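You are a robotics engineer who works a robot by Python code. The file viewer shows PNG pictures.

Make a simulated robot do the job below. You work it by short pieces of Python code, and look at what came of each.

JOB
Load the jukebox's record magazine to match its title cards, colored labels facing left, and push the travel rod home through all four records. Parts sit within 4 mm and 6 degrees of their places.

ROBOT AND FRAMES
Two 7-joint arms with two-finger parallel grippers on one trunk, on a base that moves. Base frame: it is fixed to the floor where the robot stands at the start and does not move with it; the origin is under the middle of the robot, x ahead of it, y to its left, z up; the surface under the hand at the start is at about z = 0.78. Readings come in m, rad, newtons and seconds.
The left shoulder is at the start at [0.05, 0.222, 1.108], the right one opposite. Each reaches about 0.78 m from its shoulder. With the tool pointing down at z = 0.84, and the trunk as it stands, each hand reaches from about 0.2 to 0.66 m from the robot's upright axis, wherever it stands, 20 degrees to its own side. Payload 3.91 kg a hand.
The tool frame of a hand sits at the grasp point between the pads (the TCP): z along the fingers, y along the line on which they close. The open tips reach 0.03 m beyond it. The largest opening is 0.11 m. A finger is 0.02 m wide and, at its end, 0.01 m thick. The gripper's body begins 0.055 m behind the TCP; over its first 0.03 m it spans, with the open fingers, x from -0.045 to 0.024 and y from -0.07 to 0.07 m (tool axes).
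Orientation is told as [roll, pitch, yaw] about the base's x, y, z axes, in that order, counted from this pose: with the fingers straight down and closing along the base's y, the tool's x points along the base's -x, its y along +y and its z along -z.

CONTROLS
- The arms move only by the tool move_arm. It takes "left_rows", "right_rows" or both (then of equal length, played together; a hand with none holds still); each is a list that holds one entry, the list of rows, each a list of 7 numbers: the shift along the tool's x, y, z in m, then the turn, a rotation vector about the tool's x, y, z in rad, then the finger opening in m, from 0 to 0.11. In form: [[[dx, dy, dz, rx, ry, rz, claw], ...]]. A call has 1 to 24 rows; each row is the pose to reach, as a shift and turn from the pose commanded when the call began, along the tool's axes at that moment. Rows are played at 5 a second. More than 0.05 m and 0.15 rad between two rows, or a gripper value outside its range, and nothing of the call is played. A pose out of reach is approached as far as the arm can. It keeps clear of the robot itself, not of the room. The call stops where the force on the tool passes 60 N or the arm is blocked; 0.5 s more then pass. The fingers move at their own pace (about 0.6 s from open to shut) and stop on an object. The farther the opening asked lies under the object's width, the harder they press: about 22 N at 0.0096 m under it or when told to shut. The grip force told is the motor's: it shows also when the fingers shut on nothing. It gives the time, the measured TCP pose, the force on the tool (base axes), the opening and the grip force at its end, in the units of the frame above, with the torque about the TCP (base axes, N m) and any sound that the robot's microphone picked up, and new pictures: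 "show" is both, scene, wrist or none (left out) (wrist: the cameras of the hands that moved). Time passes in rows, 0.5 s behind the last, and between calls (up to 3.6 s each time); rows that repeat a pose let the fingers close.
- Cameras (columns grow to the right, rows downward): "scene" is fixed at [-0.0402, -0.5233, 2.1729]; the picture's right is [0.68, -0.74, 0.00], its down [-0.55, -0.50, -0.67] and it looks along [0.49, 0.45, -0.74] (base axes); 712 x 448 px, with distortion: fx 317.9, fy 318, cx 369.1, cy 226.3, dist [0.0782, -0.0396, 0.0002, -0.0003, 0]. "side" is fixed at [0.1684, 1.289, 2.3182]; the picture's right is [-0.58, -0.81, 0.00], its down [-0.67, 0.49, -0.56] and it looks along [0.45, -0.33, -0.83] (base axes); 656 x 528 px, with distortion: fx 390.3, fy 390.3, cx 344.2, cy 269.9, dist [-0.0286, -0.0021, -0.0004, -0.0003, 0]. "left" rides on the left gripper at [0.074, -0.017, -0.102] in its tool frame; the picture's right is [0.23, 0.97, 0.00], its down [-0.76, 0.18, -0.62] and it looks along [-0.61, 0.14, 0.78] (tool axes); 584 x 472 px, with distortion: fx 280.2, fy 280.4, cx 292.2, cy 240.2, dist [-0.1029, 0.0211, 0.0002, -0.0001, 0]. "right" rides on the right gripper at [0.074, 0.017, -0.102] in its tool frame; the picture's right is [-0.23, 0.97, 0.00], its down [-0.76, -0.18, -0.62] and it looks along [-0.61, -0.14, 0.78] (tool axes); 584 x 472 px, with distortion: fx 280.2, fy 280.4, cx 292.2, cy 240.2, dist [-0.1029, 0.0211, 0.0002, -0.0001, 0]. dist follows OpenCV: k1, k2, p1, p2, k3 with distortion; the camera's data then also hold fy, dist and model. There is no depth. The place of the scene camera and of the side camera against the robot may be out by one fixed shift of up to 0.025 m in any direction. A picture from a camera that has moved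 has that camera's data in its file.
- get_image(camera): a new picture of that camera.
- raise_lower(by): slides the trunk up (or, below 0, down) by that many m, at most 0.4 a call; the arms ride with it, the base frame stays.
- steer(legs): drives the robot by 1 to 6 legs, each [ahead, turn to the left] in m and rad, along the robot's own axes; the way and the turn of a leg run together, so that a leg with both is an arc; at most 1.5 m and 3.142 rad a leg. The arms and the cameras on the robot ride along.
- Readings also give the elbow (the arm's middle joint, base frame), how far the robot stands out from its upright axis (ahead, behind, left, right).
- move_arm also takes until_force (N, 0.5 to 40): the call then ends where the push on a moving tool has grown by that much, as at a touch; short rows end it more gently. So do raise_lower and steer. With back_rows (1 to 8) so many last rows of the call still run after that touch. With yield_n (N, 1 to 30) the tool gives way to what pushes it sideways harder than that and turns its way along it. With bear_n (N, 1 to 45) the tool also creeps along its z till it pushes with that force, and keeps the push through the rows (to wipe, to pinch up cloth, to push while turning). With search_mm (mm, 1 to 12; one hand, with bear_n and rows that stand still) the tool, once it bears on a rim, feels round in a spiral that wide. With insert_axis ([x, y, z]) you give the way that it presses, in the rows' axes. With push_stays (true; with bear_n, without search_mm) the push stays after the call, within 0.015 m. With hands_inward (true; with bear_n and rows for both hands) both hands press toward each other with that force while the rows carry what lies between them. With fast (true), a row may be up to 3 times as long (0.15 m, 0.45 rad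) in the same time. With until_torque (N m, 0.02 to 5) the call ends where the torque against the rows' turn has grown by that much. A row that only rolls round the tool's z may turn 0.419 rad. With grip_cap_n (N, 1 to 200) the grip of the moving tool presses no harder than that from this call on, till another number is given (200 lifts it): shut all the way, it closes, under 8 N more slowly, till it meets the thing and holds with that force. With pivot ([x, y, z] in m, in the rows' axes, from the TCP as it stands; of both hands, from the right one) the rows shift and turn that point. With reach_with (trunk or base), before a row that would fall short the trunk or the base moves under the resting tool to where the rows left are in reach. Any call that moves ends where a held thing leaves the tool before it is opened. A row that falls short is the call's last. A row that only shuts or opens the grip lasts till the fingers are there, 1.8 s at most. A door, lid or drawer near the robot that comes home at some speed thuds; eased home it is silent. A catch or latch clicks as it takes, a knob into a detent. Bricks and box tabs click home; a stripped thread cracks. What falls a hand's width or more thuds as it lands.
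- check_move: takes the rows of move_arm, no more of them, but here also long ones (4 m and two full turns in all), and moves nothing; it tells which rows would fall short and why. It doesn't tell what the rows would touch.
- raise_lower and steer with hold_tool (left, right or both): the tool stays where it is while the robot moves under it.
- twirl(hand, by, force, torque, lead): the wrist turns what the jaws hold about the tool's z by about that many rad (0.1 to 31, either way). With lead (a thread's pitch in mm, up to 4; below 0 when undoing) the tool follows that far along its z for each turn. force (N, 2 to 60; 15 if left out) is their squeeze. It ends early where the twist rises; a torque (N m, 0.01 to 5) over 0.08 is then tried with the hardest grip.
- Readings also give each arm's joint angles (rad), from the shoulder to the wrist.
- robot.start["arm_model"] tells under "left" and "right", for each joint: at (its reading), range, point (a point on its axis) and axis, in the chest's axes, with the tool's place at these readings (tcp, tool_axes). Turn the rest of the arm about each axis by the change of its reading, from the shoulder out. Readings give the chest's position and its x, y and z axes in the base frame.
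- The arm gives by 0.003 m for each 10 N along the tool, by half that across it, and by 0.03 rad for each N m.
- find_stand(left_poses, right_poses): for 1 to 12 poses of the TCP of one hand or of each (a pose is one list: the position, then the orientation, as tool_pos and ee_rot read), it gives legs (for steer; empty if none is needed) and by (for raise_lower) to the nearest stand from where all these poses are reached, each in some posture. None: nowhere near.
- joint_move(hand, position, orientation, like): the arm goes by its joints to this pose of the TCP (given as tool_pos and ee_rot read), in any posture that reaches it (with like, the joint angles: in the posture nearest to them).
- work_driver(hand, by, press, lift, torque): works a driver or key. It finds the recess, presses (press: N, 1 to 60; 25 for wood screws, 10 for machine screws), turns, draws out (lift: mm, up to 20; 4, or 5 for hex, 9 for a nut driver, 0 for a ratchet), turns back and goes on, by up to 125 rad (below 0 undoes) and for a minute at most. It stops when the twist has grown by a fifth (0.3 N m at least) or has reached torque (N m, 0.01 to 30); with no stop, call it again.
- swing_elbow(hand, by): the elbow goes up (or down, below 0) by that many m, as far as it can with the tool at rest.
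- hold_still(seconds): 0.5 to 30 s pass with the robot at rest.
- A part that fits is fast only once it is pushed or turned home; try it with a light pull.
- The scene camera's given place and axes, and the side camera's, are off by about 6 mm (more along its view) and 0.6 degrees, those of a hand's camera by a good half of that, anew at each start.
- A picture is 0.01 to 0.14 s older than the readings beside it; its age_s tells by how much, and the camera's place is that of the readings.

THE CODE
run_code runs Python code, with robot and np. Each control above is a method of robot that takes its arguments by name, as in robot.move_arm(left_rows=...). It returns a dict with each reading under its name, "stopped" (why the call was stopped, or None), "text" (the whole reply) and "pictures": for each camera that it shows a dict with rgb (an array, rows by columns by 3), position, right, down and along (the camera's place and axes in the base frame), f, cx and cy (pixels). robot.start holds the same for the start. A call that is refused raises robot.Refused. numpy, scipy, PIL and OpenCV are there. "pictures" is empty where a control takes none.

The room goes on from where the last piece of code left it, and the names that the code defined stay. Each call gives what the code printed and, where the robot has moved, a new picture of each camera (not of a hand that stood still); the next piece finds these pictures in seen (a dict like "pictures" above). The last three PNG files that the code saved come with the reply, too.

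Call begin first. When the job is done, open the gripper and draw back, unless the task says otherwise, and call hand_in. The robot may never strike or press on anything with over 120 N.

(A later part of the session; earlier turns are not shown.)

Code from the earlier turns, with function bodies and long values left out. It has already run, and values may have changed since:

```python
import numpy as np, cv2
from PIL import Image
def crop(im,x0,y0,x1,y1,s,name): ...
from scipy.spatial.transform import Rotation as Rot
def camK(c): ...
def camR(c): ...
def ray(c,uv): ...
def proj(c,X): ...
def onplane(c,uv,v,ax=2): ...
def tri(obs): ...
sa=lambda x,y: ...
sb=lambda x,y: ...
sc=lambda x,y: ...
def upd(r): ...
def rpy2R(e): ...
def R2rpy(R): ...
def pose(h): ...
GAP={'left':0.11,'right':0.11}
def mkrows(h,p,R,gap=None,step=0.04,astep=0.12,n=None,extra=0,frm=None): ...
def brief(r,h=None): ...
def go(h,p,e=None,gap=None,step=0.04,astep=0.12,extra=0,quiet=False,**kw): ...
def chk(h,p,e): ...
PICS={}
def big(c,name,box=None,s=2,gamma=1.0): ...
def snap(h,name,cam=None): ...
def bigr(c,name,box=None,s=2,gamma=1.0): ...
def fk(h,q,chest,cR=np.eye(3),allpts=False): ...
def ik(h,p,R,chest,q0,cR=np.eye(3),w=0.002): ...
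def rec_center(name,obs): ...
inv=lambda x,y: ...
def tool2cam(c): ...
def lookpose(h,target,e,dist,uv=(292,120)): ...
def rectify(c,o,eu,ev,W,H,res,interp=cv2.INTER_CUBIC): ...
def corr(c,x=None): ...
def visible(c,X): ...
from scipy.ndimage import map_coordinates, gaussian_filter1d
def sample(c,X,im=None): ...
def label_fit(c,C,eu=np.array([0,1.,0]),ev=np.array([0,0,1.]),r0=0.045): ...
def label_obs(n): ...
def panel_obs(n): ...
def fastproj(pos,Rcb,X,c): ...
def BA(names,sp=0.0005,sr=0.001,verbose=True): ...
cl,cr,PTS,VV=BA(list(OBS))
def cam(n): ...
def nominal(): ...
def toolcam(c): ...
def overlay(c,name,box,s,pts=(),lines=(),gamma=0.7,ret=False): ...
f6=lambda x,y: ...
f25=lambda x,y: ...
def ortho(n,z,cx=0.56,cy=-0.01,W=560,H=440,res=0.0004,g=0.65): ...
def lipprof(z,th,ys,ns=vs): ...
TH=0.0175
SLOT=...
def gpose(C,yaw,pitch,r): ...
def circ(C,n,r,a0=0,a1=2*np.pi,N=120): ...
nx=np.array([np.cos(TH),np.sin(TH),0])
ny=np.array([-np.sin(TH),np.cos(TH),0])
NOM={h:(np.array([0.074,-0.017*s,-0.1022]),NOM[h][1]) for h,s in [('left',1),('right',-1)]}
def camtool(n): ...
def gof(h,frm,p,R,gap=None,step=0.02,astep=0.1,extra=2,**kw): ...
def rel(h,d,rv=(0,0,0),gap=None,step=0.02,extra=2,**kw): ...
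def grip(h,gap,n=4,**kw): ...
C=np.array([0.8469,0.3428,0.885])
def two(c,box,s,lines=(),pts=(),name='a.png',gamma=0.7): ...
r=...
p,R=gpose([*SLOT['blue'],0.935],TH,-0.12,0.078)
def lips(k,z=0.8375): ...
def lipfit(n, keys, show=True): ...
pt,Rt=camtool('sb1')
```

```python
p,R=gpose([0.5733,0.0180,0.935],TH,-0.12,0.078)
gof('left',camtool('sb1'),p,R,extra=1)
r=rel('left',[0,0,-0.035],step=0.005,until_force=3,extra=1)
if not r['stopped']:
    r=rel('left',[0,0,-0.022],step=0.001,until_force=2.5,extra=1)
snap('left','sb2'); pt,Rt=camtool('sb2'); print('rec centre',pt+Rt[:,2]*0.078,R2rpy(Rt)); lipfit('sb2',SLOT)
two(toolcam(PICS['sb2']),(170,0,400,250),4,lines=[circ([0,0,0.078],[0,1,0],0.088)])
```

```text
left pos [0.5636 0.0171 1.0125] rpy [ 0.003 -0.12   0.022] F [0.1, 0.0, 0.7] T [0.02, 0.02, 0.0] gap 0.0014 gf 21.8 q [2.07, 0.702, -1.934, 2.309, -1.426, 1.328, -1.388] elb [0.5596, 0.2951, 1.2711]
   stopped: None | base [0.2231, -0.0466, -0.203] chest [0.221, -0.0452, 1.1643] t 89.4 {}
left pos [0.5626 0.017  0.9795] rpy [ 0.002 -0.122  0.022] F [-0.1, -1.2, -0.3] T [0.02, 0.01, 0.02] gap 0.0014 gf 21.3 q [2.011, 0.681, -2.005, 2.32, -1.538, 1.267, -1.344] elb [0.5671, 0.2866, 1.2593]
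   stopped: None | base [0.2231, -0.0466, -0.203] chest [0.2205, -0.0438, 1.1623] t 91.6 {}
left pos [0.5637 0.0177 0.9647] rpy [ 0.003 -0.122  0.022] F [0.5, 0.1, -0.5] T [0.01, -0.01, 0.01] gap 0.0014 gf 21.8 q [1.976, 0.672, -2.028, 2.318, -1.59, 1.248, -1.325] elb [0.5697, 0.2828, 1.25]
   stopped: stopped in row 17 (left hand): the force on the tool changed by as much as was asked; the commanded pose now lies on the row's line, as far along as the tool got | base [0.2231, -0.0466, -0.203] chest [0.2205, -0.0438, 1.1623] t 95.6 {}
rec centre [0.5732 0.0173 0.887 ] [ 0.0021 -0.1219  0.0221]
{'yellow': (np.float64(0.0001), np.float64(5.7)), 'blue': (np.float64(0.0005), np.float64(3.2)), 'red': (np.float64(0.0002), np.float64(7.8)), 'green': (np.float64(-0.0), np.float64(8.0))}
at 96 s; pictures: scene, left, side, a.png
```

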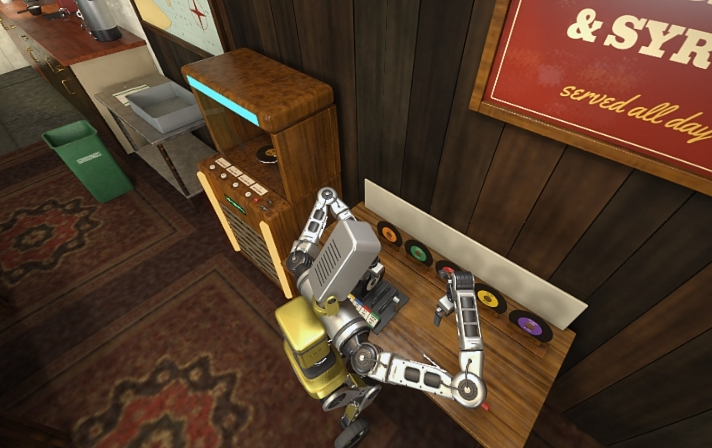

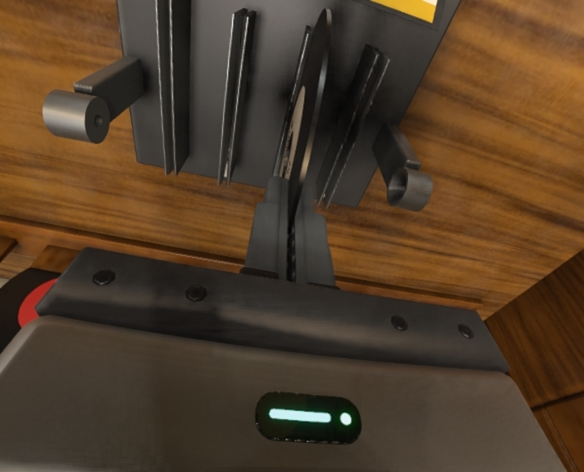

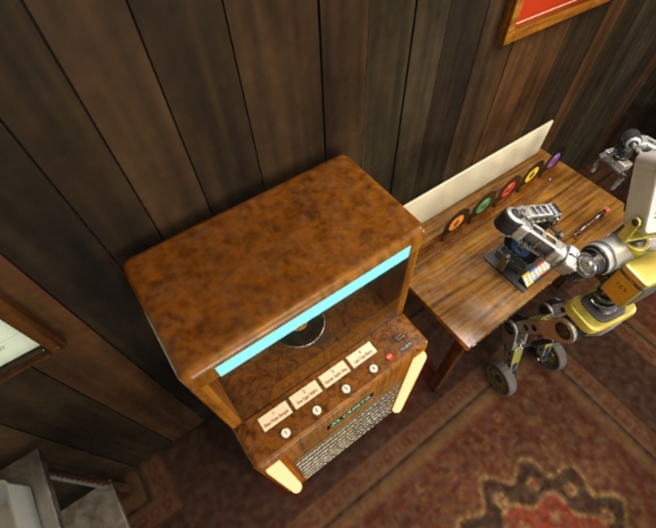

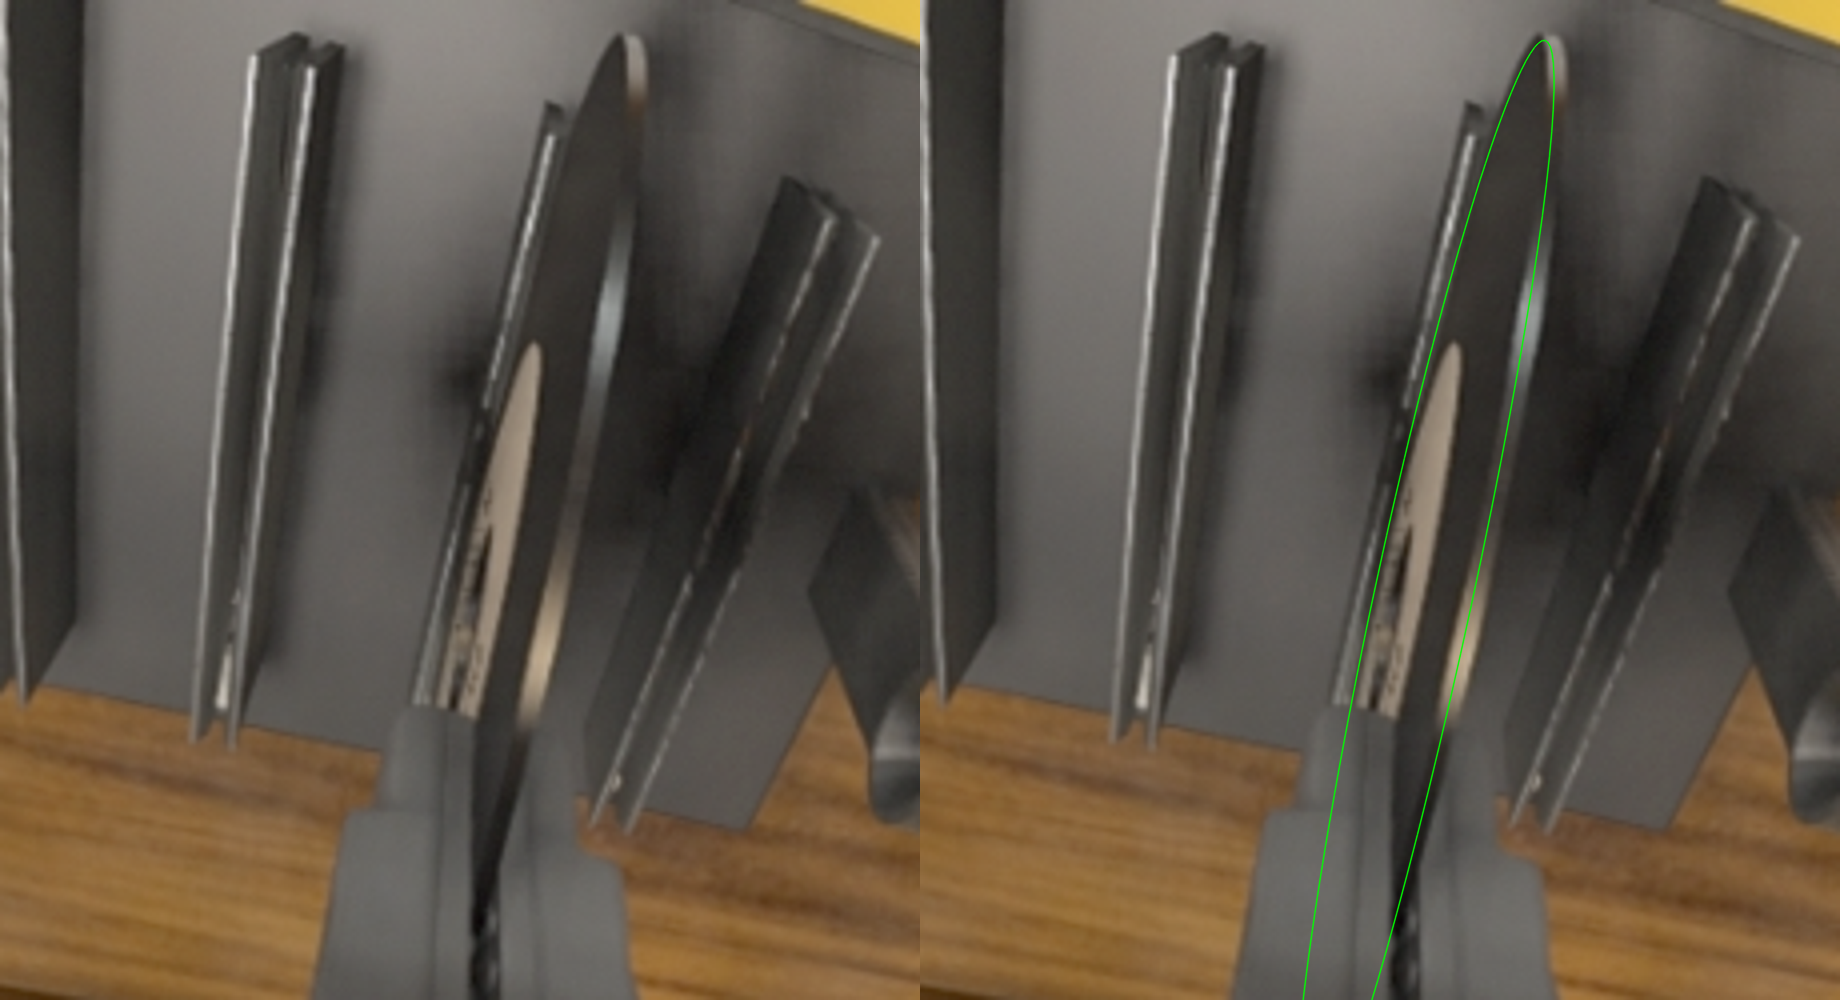

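```python
grip('left',0.008,n=3); grip('left',0.026,n=3)
snap('left','sb3')
r=rel('left',[0,0,0.07],step=0.015)
snap('left','sb4')
Cb=np.array([*SLOT['blue'],0.886])
a=overlay(cam('sb3'),'a.png',(200,0,400,290),4,lines=[circ(Cb,ny,0.088)],ret=True);b=overlay(cam('sb4'),'a.png',(200,0,400,290),4,lines=[circ(Cb,ny,0.088)],ret=True)
Image.fromarray(np.hstack([a,b])).save('a.png')
```

```text
left pos [0.5639 0.0179 0.9647] rpy [-0.005 -0.115  0.022] F [0.2, 0.4, -0.3] T [0.02, 0.01, 0.0] gap 0.007 gf 0.0 q [1.972, 0.679, -2.026, 2.316, -1.587, 1.244, -1.333] elb [0.5678, 0.2897, 1.2519]
   stopped: None | base [0.2231, -0.0466, -0.203] chest [0.2205, -0.0438, 1.1623] t 96.3 {}
left pos [0.5639 0.0179 0.9647] rpy [-0.005 -0.115  0.022] F [-0.2, 0.0, 0.5] T [0.0, -0.06, 0.01] gap 0.0265 gf 0.0 q [1.972, 0.681, -2.026, 2.316, -1.587, 1.244, -1.333] elb [0.5678, 0.2897, 1.2519]
   stopped: None | base [0.2231, -0.0466, -0.203] chest [0.2205, -0.0438, 1.1623] t 97.3 {}
left pos [0.5634 0.0165 1.0346] rpy [-0.005 -0.115  0.022] F [-0.3, -0.4, -0.1] T [0.0, 0.01, 0.02] gap 0.0265 gf 0.0 q [2.105, 0.719, -1.881, 2.293, -1.351, 1.37, -1.421] elb [0.5508, 0.3036, 1.2757]
   stopped: None | base [0.2231, -0.0466, -0.203] chest [0.2205, -0.0438, 1.1623] t 99.0 {}
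at 99 s; pictures: scene, left, side, a.png
```

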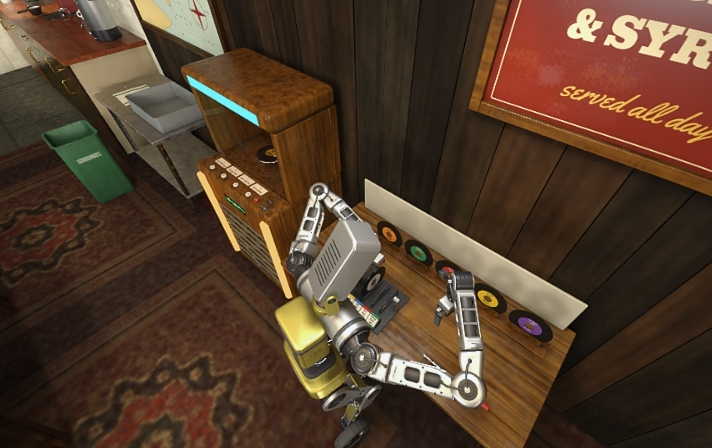

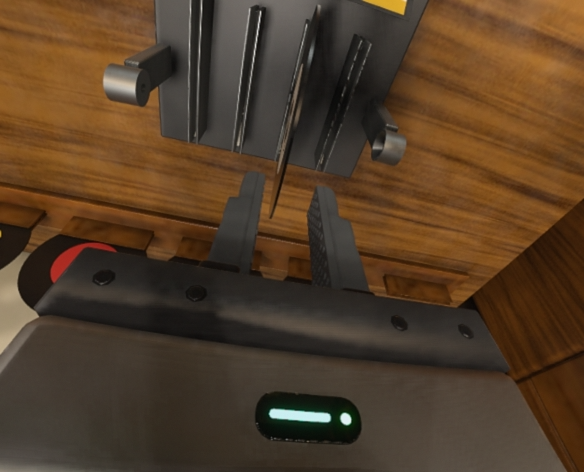

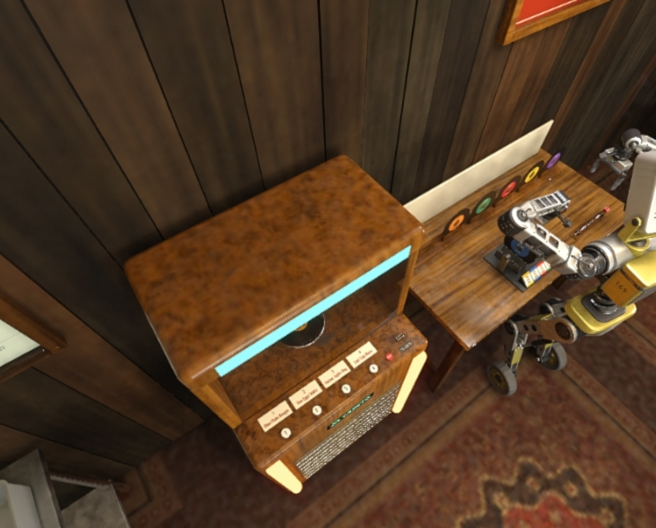

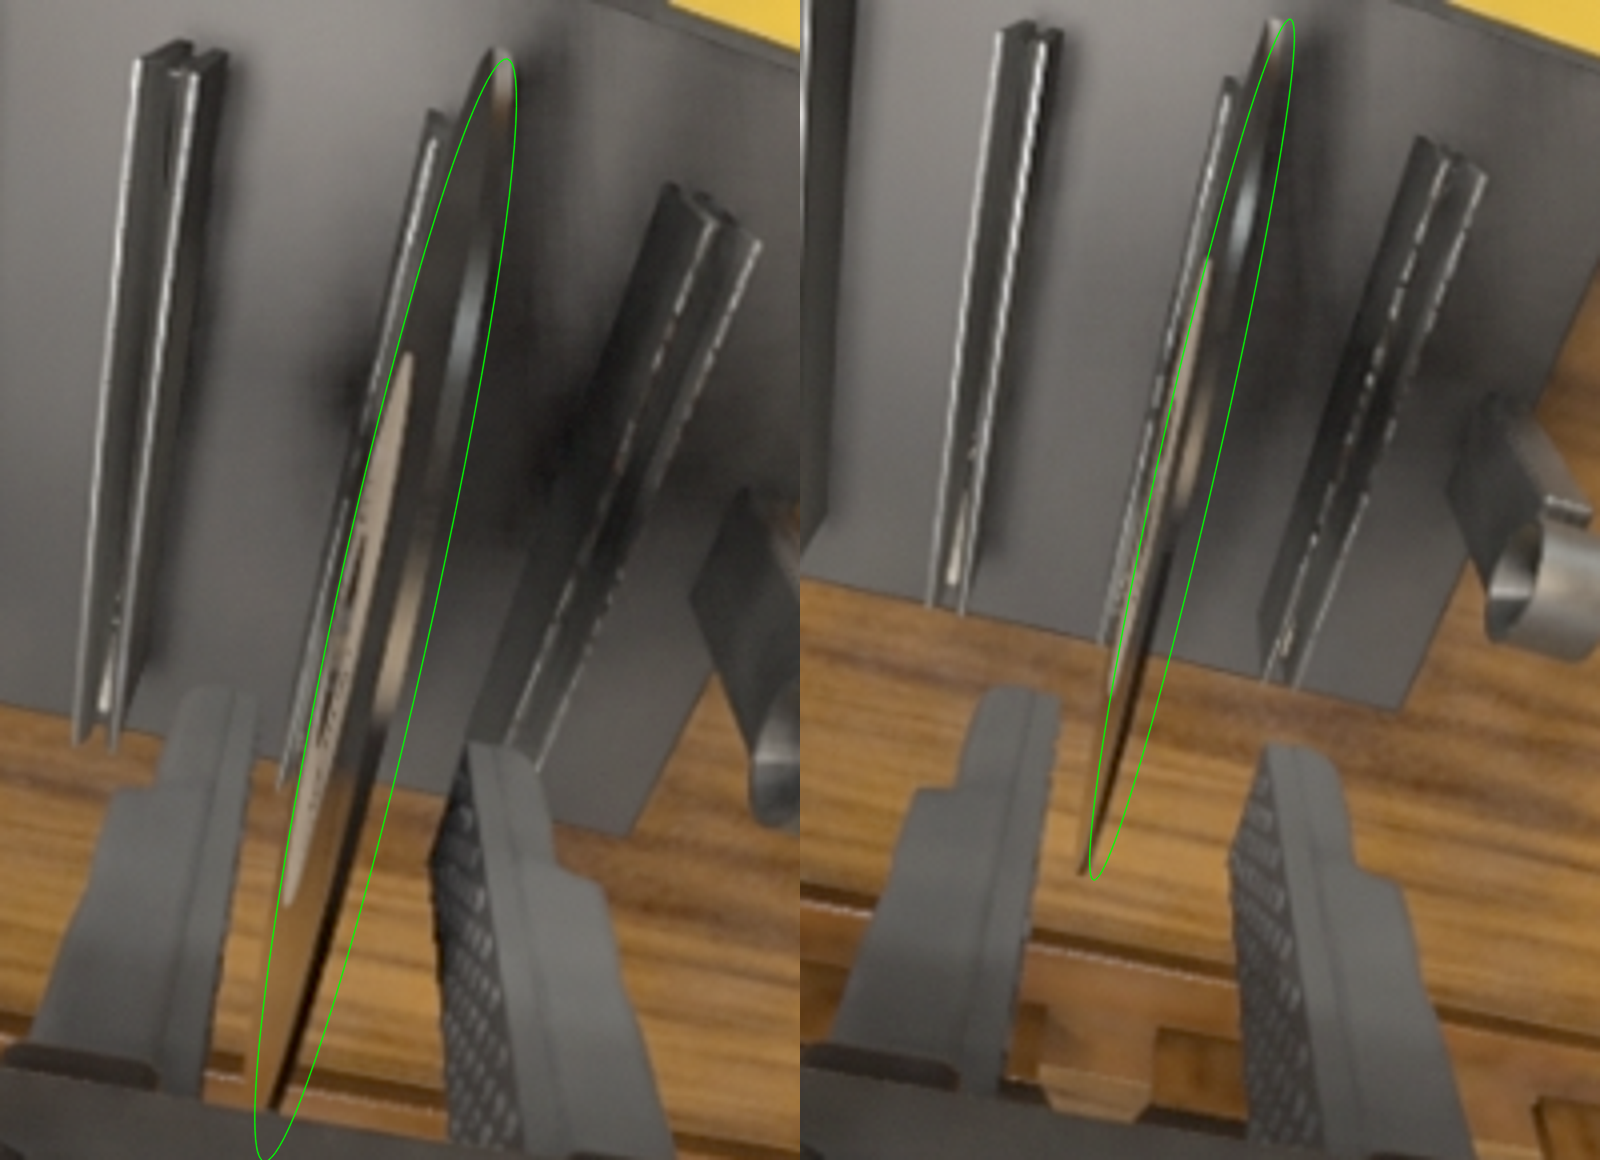

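```python
go('left',[0.64,0.0,1.08],[0,0,0.5],gap=0.04,quiet=True)
C=np.array([0.8533,-0.0378,0.885])
p,R=gpose(C,np.pi/2+TH,0.25,0.145)
print(p,chk('left',p,R))
print(chk('left',gpose(C,np.pi/2+TH,0.25,0.078)[0],R))
go('left',p+[-0.02,0,0.03],R,quiet=True)
go('left',p,R,extra=3)
c=snap('left','pg1')
two(cam('pg1'),(200,0,380,290),4,lines=[circ(C,nx,0.088)])
```

```text
[ 0.8527 -0.0019  1.0255] every row is in reach
every row is in reach
left pos [ 0.8522 -0.0013  1.0259] rpy [0.003 0.246 1.59 ] F [0.0, -0.3, -0.1] T [-0.04, -0.02, -0.03] gap 0.0403 gf 0.0 q [1.791, 0.361, -1.927, 0.817, -1.028, 1.374, -0.97] elb [0.6048, 0.193, 1.2213]
   stopped: None | base [0.2231, -0.0466, -0.203] chest [0.2195, -0.0449, 1.1649] t 103.7 {}
at 104 s; pictures: scene, left, side, a.png
```

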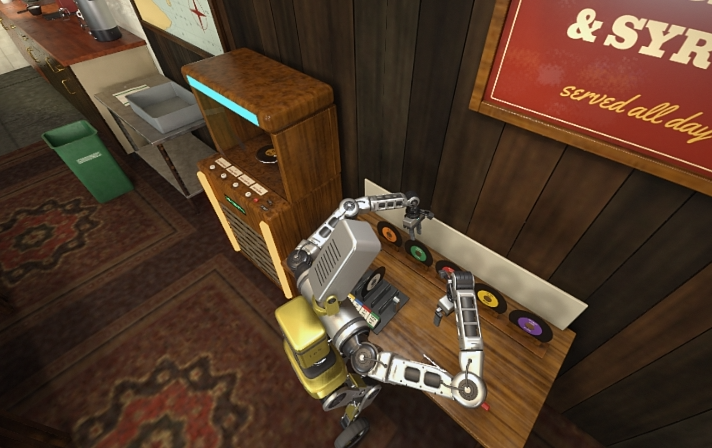

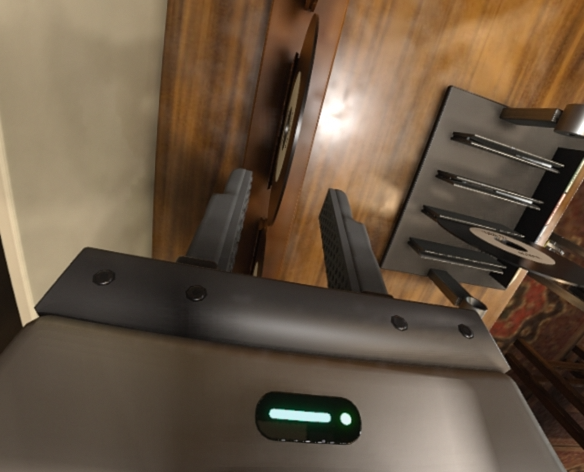

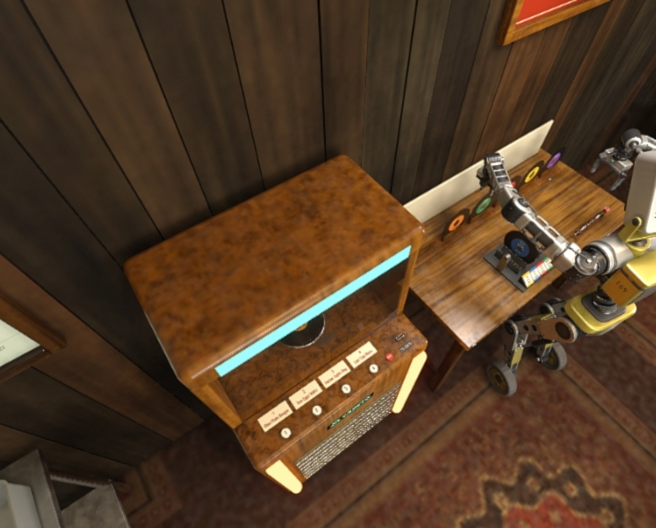

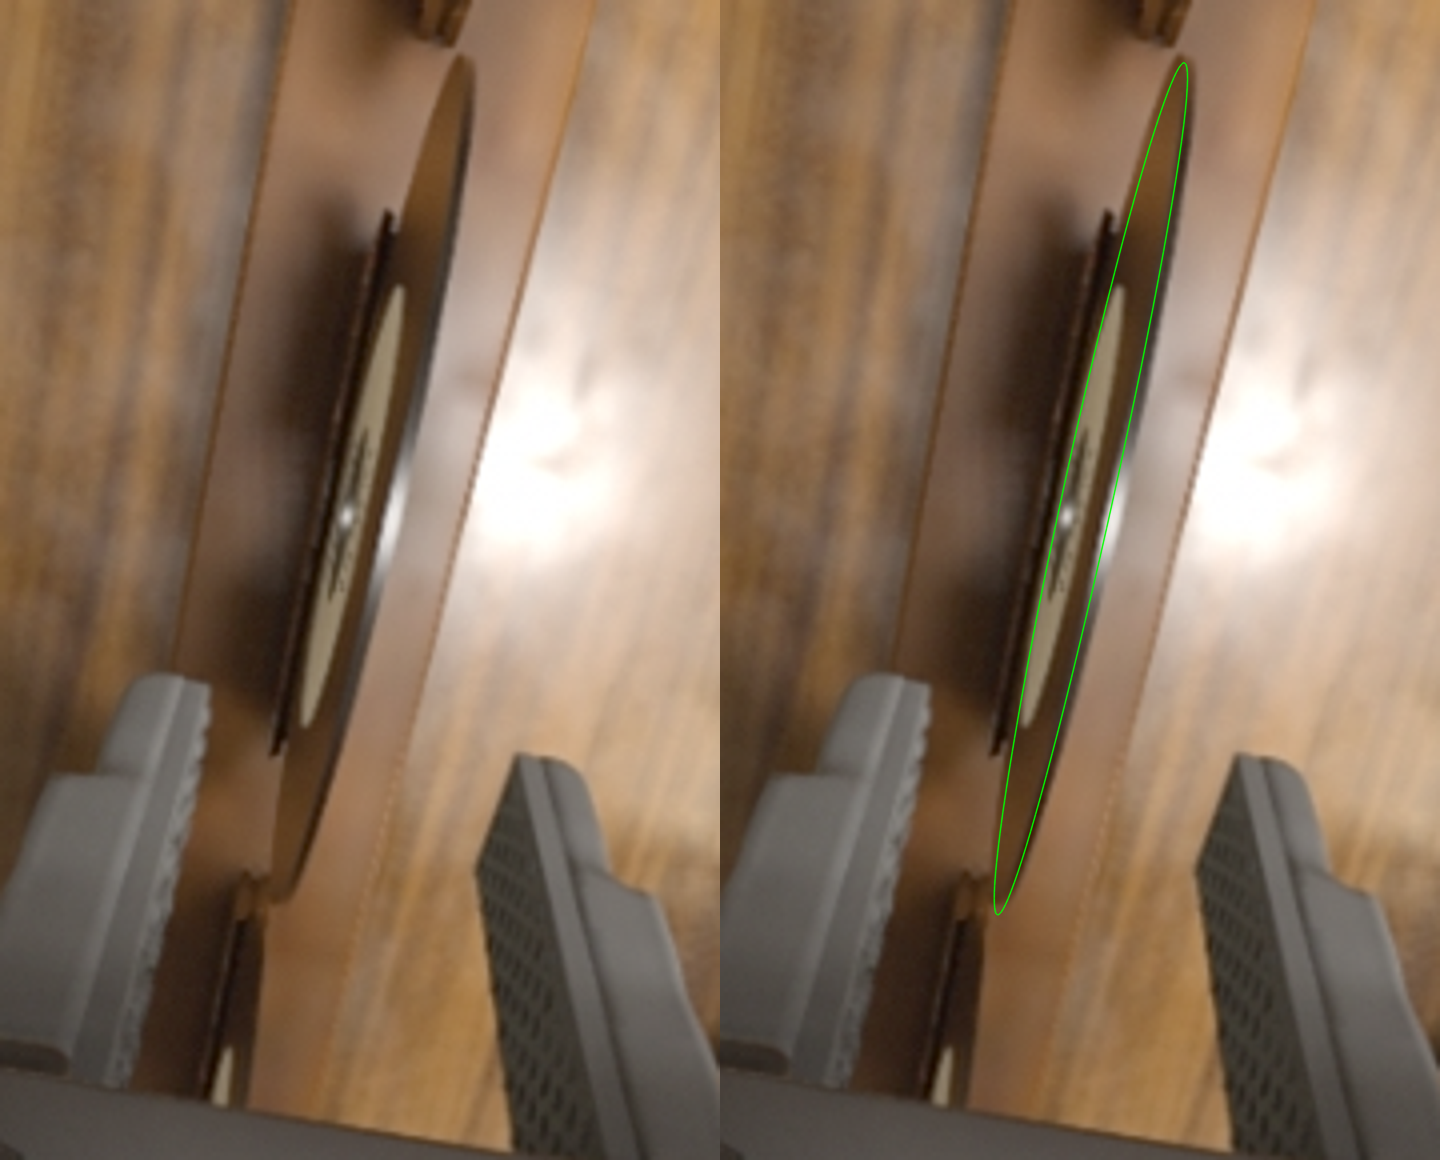

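```python
C=np.array([0.8530,-0.0388,0.885])
p,R=gpose(C,np.pi/2+TH,0.25,0.079)
gof('left',camtool('pg1'),p,R,gap=0.026,until_force=4)
snap('left','pg2'); print(camtool('pg2')[0],R2rpy(camtool('pg2')[1]),p)
two(toolcam(PICS['pg2']),(200,0,380,290),4,lines=[circ([0,0,0.078],[0,1,0],0.088)])
```

```text
left pos [ 0.8531 -0.0183  0.9622] rpy [0.001 0.246 1.59 ] F [0.4, 0.1, 0.2] T [0.0, 0.0, -0.01] gap 0.0262 gf 0.1 q [1.672, 0.316, -1.934, 0.784, -1.059, 1.265, -0.974] elb [0.6118, 0.1793, 1.1851]
   stopped: None | base [0.2231, -0.0466, -0.203] chest [0.2193, -0.0449, 1.1649] t 106.9 {}
[ 0.8522 -0.0189  0.9607] [0.0003 0.2455 1.5892] [ 0.8527 -0.0193  0.9615]
at 107 s; pictures: scene, left, side, a.png
```

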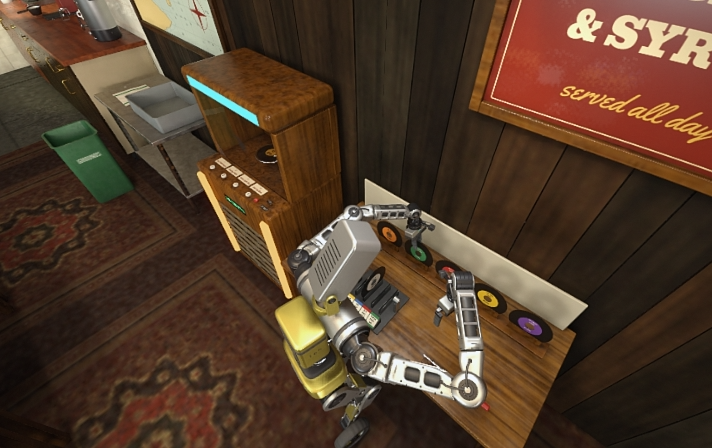

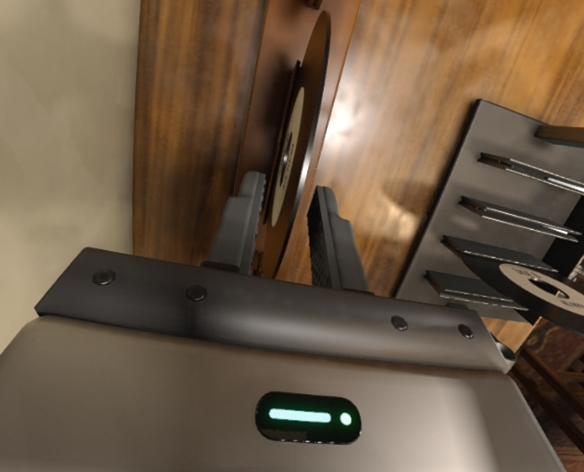

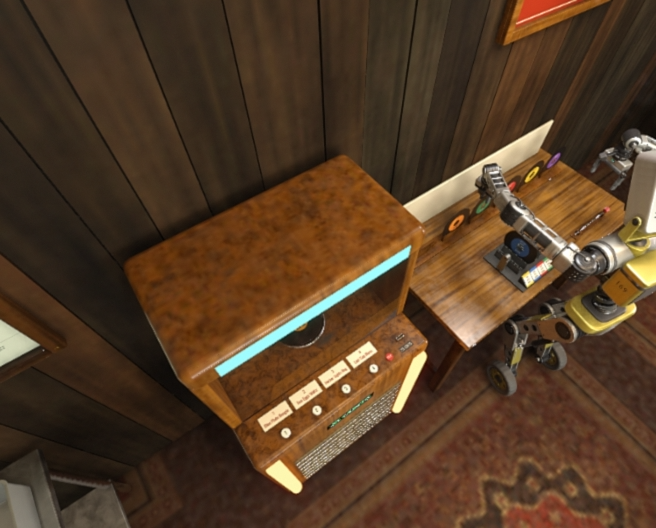

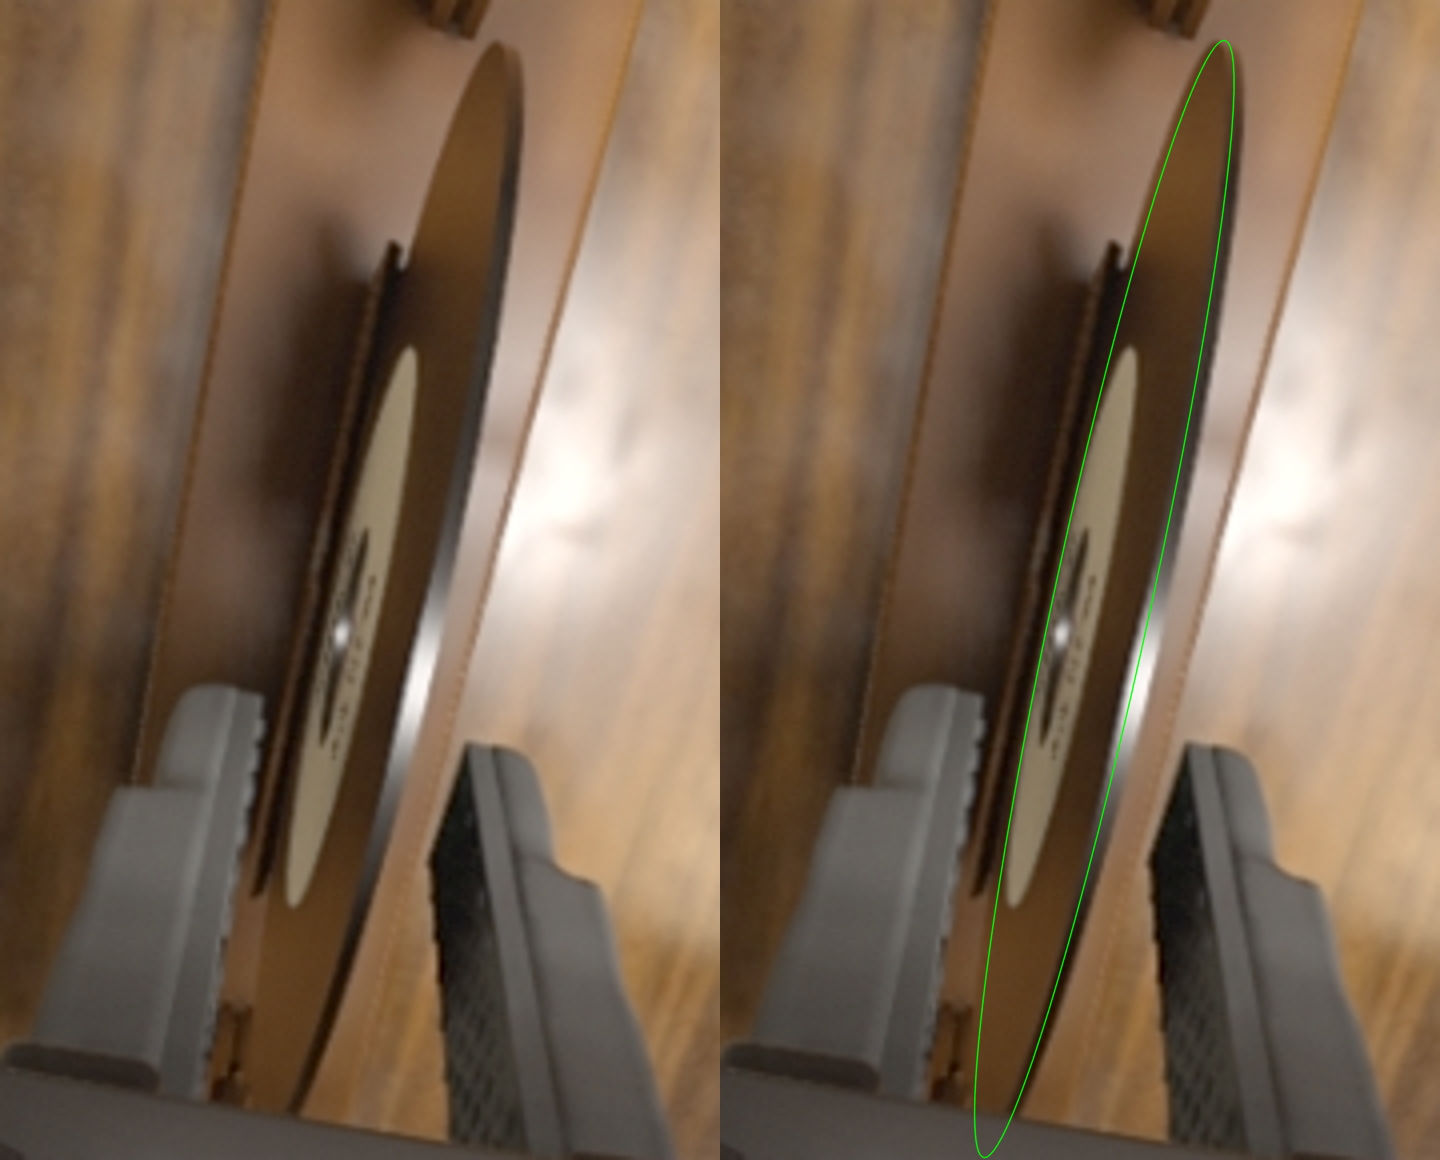

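```python
grip('left',0.012,n=2); r=grip('left',0.0,n=5)
if np.linalg.norm(r['left_ft_force'])<6:
    r=rel('left',[0,0,0.06],step=0.01,until_force=6)
    snap('left','pg4')
    two(toolcam(PICS['pg4']),(200,0,380,290),4,lines=[circ([0,0,0.078],[0,1,0],0.088)],name='a.png')
def chkpath(h,wps):
    p0,R0_=pose(h); rows=[]; pp,RR=p0,R0_
    for p,R in wps:
        R=np.array(R) if np.shape(R)==(3,3) else rpy2R(R)
        for t in (0.25,0.5,0.75,1):
            pi=pp+(np.array(p)-pp)*t; Ri=RR@Rot.from_rotvec(t*Rot.from_matrix(RR.T@R).as_rotvec()).as_matrix()
            rows.append([*map(float,R0_.T@(pi-p0)),*map(float,Rot.from_matrix(R0_.T@Ri).as_rotvec()),GAP[h]])
        pp,RR=np.array(p),R
    return robot.check_move(**{h+'_rows':[rows]})['text']
W=[gpose([0.77,-0.04,1.09],np.pi/2,0.25,0.078),gpose([0.62,-0.083,1.09],TH,0.25,0.078),gpose([*SLOT['green'],1.05],TH,0.25,0.078),gpose([*SLOT['green'],0.935],TH,0.25,0.078)]
print(chkpath('left',W))
```

```text
left pos [ 0.8533 -0.0182  0.962 ] rpy [0.007 0.253 1.592] F [0.2, -0.4, -0.3] T [0.02, 0.0, 0.03] gap 0.0123 gf 0.0 q [1.667, 0.314, -1.929, 0.773, -1.052, 1.272, -0.983] elb [0.6108, 0.1797, 1.1829]
   stopped: None | base [0.2231, -0.0466, -0.203] chest [0.2193, -0.0449, 1.1649] t 107.7 {}
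left pos [ 0.8547 -0.0189  0.961 ] rpy [0.003 0.25  1.59 ] F [0.4, 0.1, 0.6] T [0.0, -0.11, 0.0] gap 0.0015 gf 21.5 q [1.669, 0.314, -1.929, 0.775, -1.056, 1.269, -0.983] elb [0.6108, 0.1797, 1.1829]
   stopped: None | base [0.2231, -0.0466, -0.203] chest [0.2193, -0.0449, 1.1649] t 109.1 {}
left pos [ 0.8531 -0.0186  1.0212] rpy [0.005 0.252 1.592] F [0.0, -0.2, 0.0] T [0.04, -0.01, 0.03] gap 0.0015 gf 21.4 q [1.763, 0.312, -1.899, 0.763, -1.042, 1.379, -0.965] elb [0.6087, 0.1826, 1.2121]
   stopped: None | base [0.2231, -0.0466, -0.203] chest [0.2194, -0.0449, 1.1649] t 112.1 {}
every row is in reach
at 112 s; pictures: scene, left, side, a.png
```

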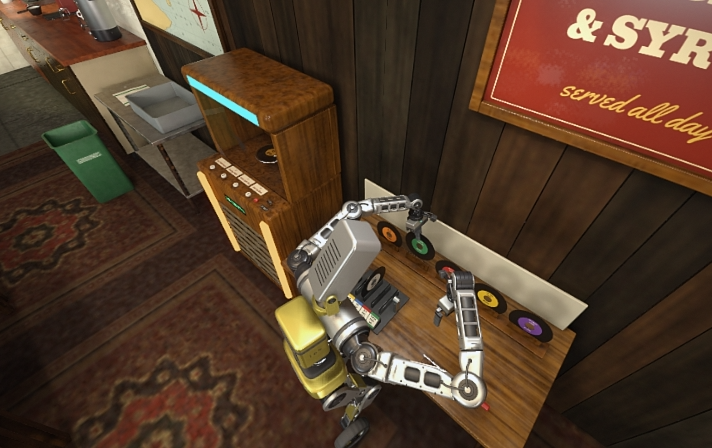

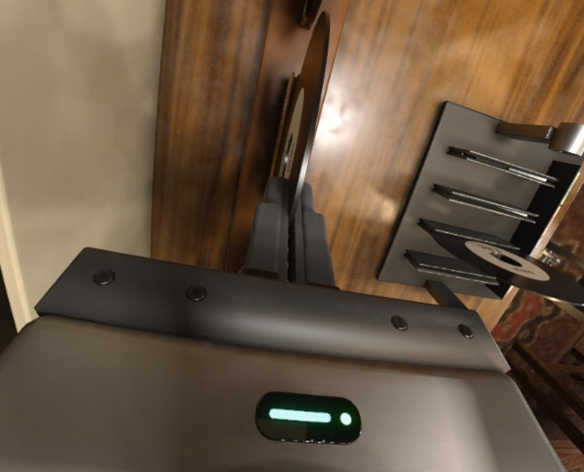

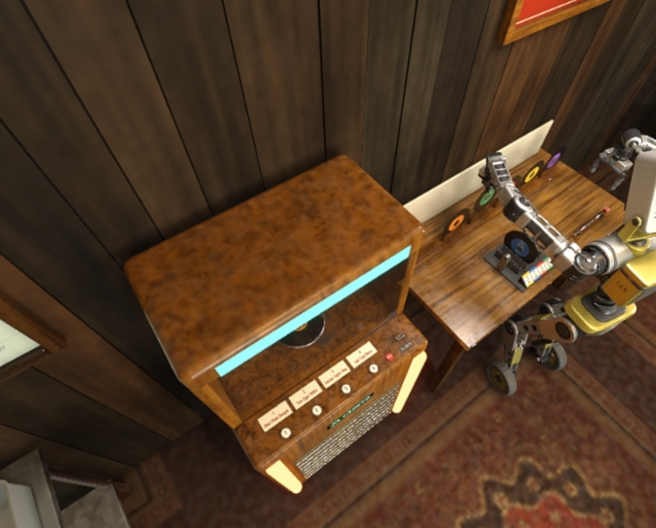

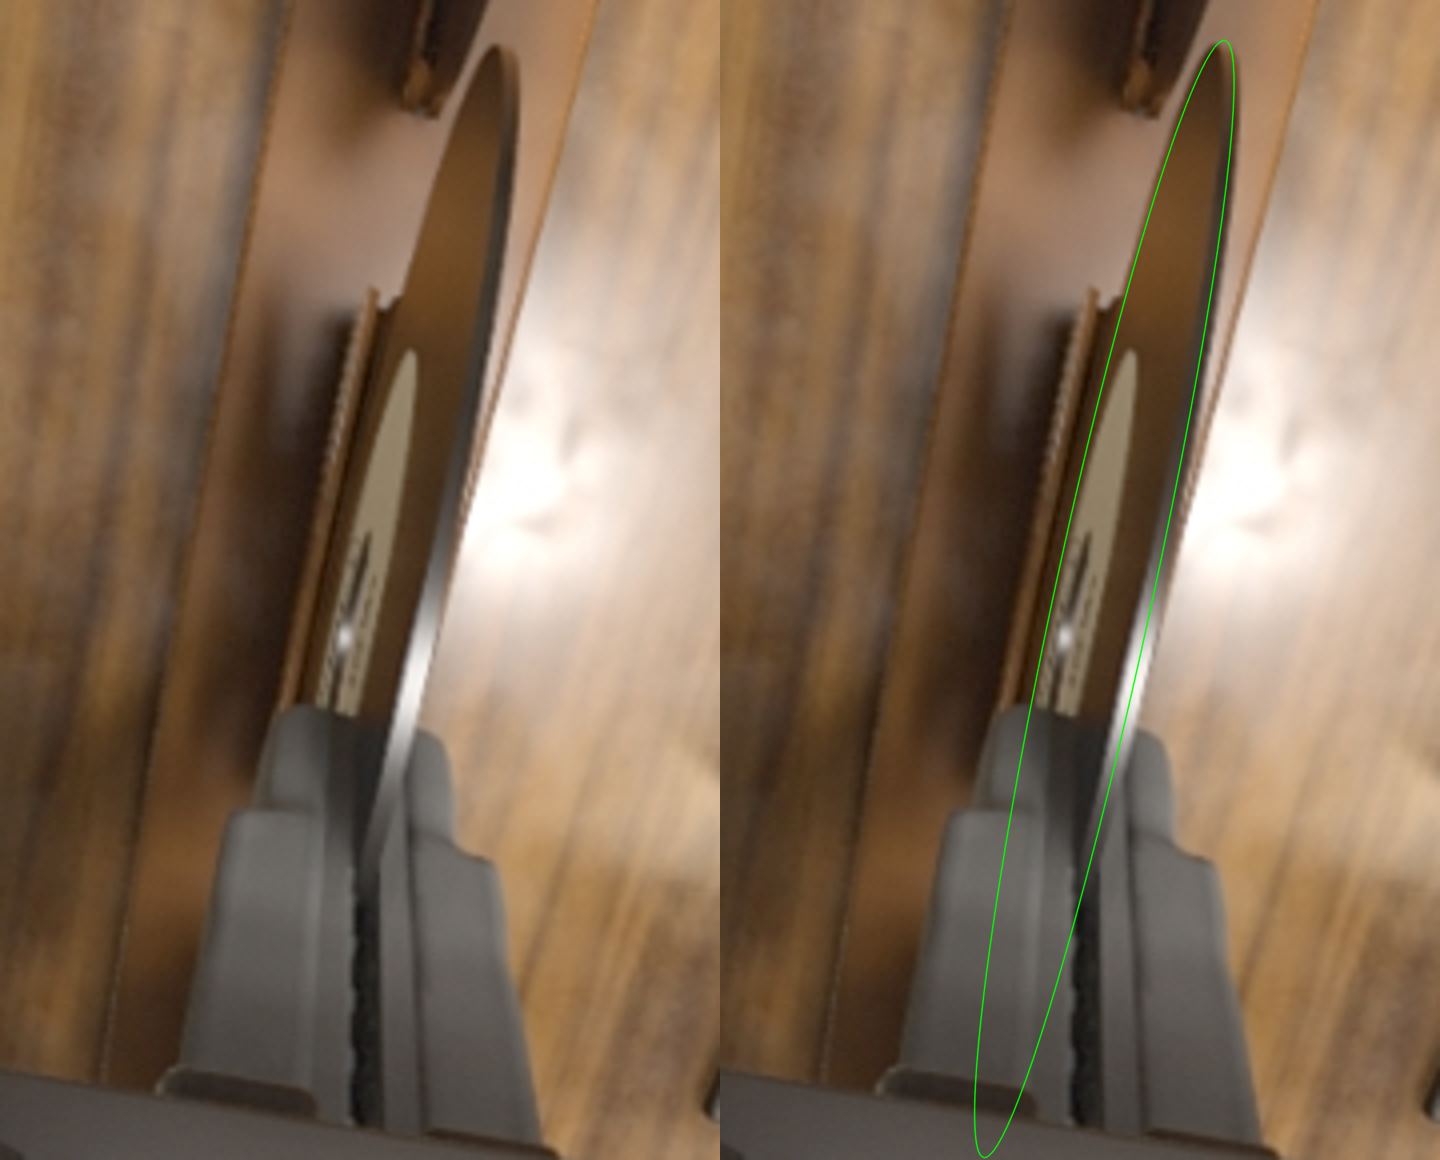

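```python
for i,(p,R) in enumerate(W):
    r=go('left',p,R,step=0.025,astep=0.09,quiet=i<3,extra=3 if i==3 else 0)
    if r['stopped']: break
snap('left','sg1'); lipfit('sg1',['red','green'])
pt,Rt=camtool('sg1'); print('rec centre',pt+Rt@[-0.001,0,0.079],R2rpy(Rt))
two(cam('sg1'),(200,0,430,250),4,lines=sum([lips(k) for k in ['red','green']],[]))
```

```text
left pos [ 0.595  -0.0814  1.0087] rpy [0.    0.251 0.021] F [0.1, 0.0, -0.9] T [0.02, 0.0, -0.01] gap 0.0015 gf 21.7 q [1.827, 0.393, -1.78, 1.728, -1.1, 1.447, -1.662] elb [0.5986, 0.202, 1.2291]
   stopped: None | base [0.2231, -0.0466, -0.203] chest [0.2196, -0.0445, 1.164] t 120.7 {}
{'red': (np.float64(-0.0006), np.float64(7.2)), 'green': (np.float64(-0.0009), np.float64(4.9))}
rec centre [ 0.576  -0.0829  0.9342] [-0.0008  0.2527  0.0205]
at 121 s; pictures: scene, left, side, a.png
```

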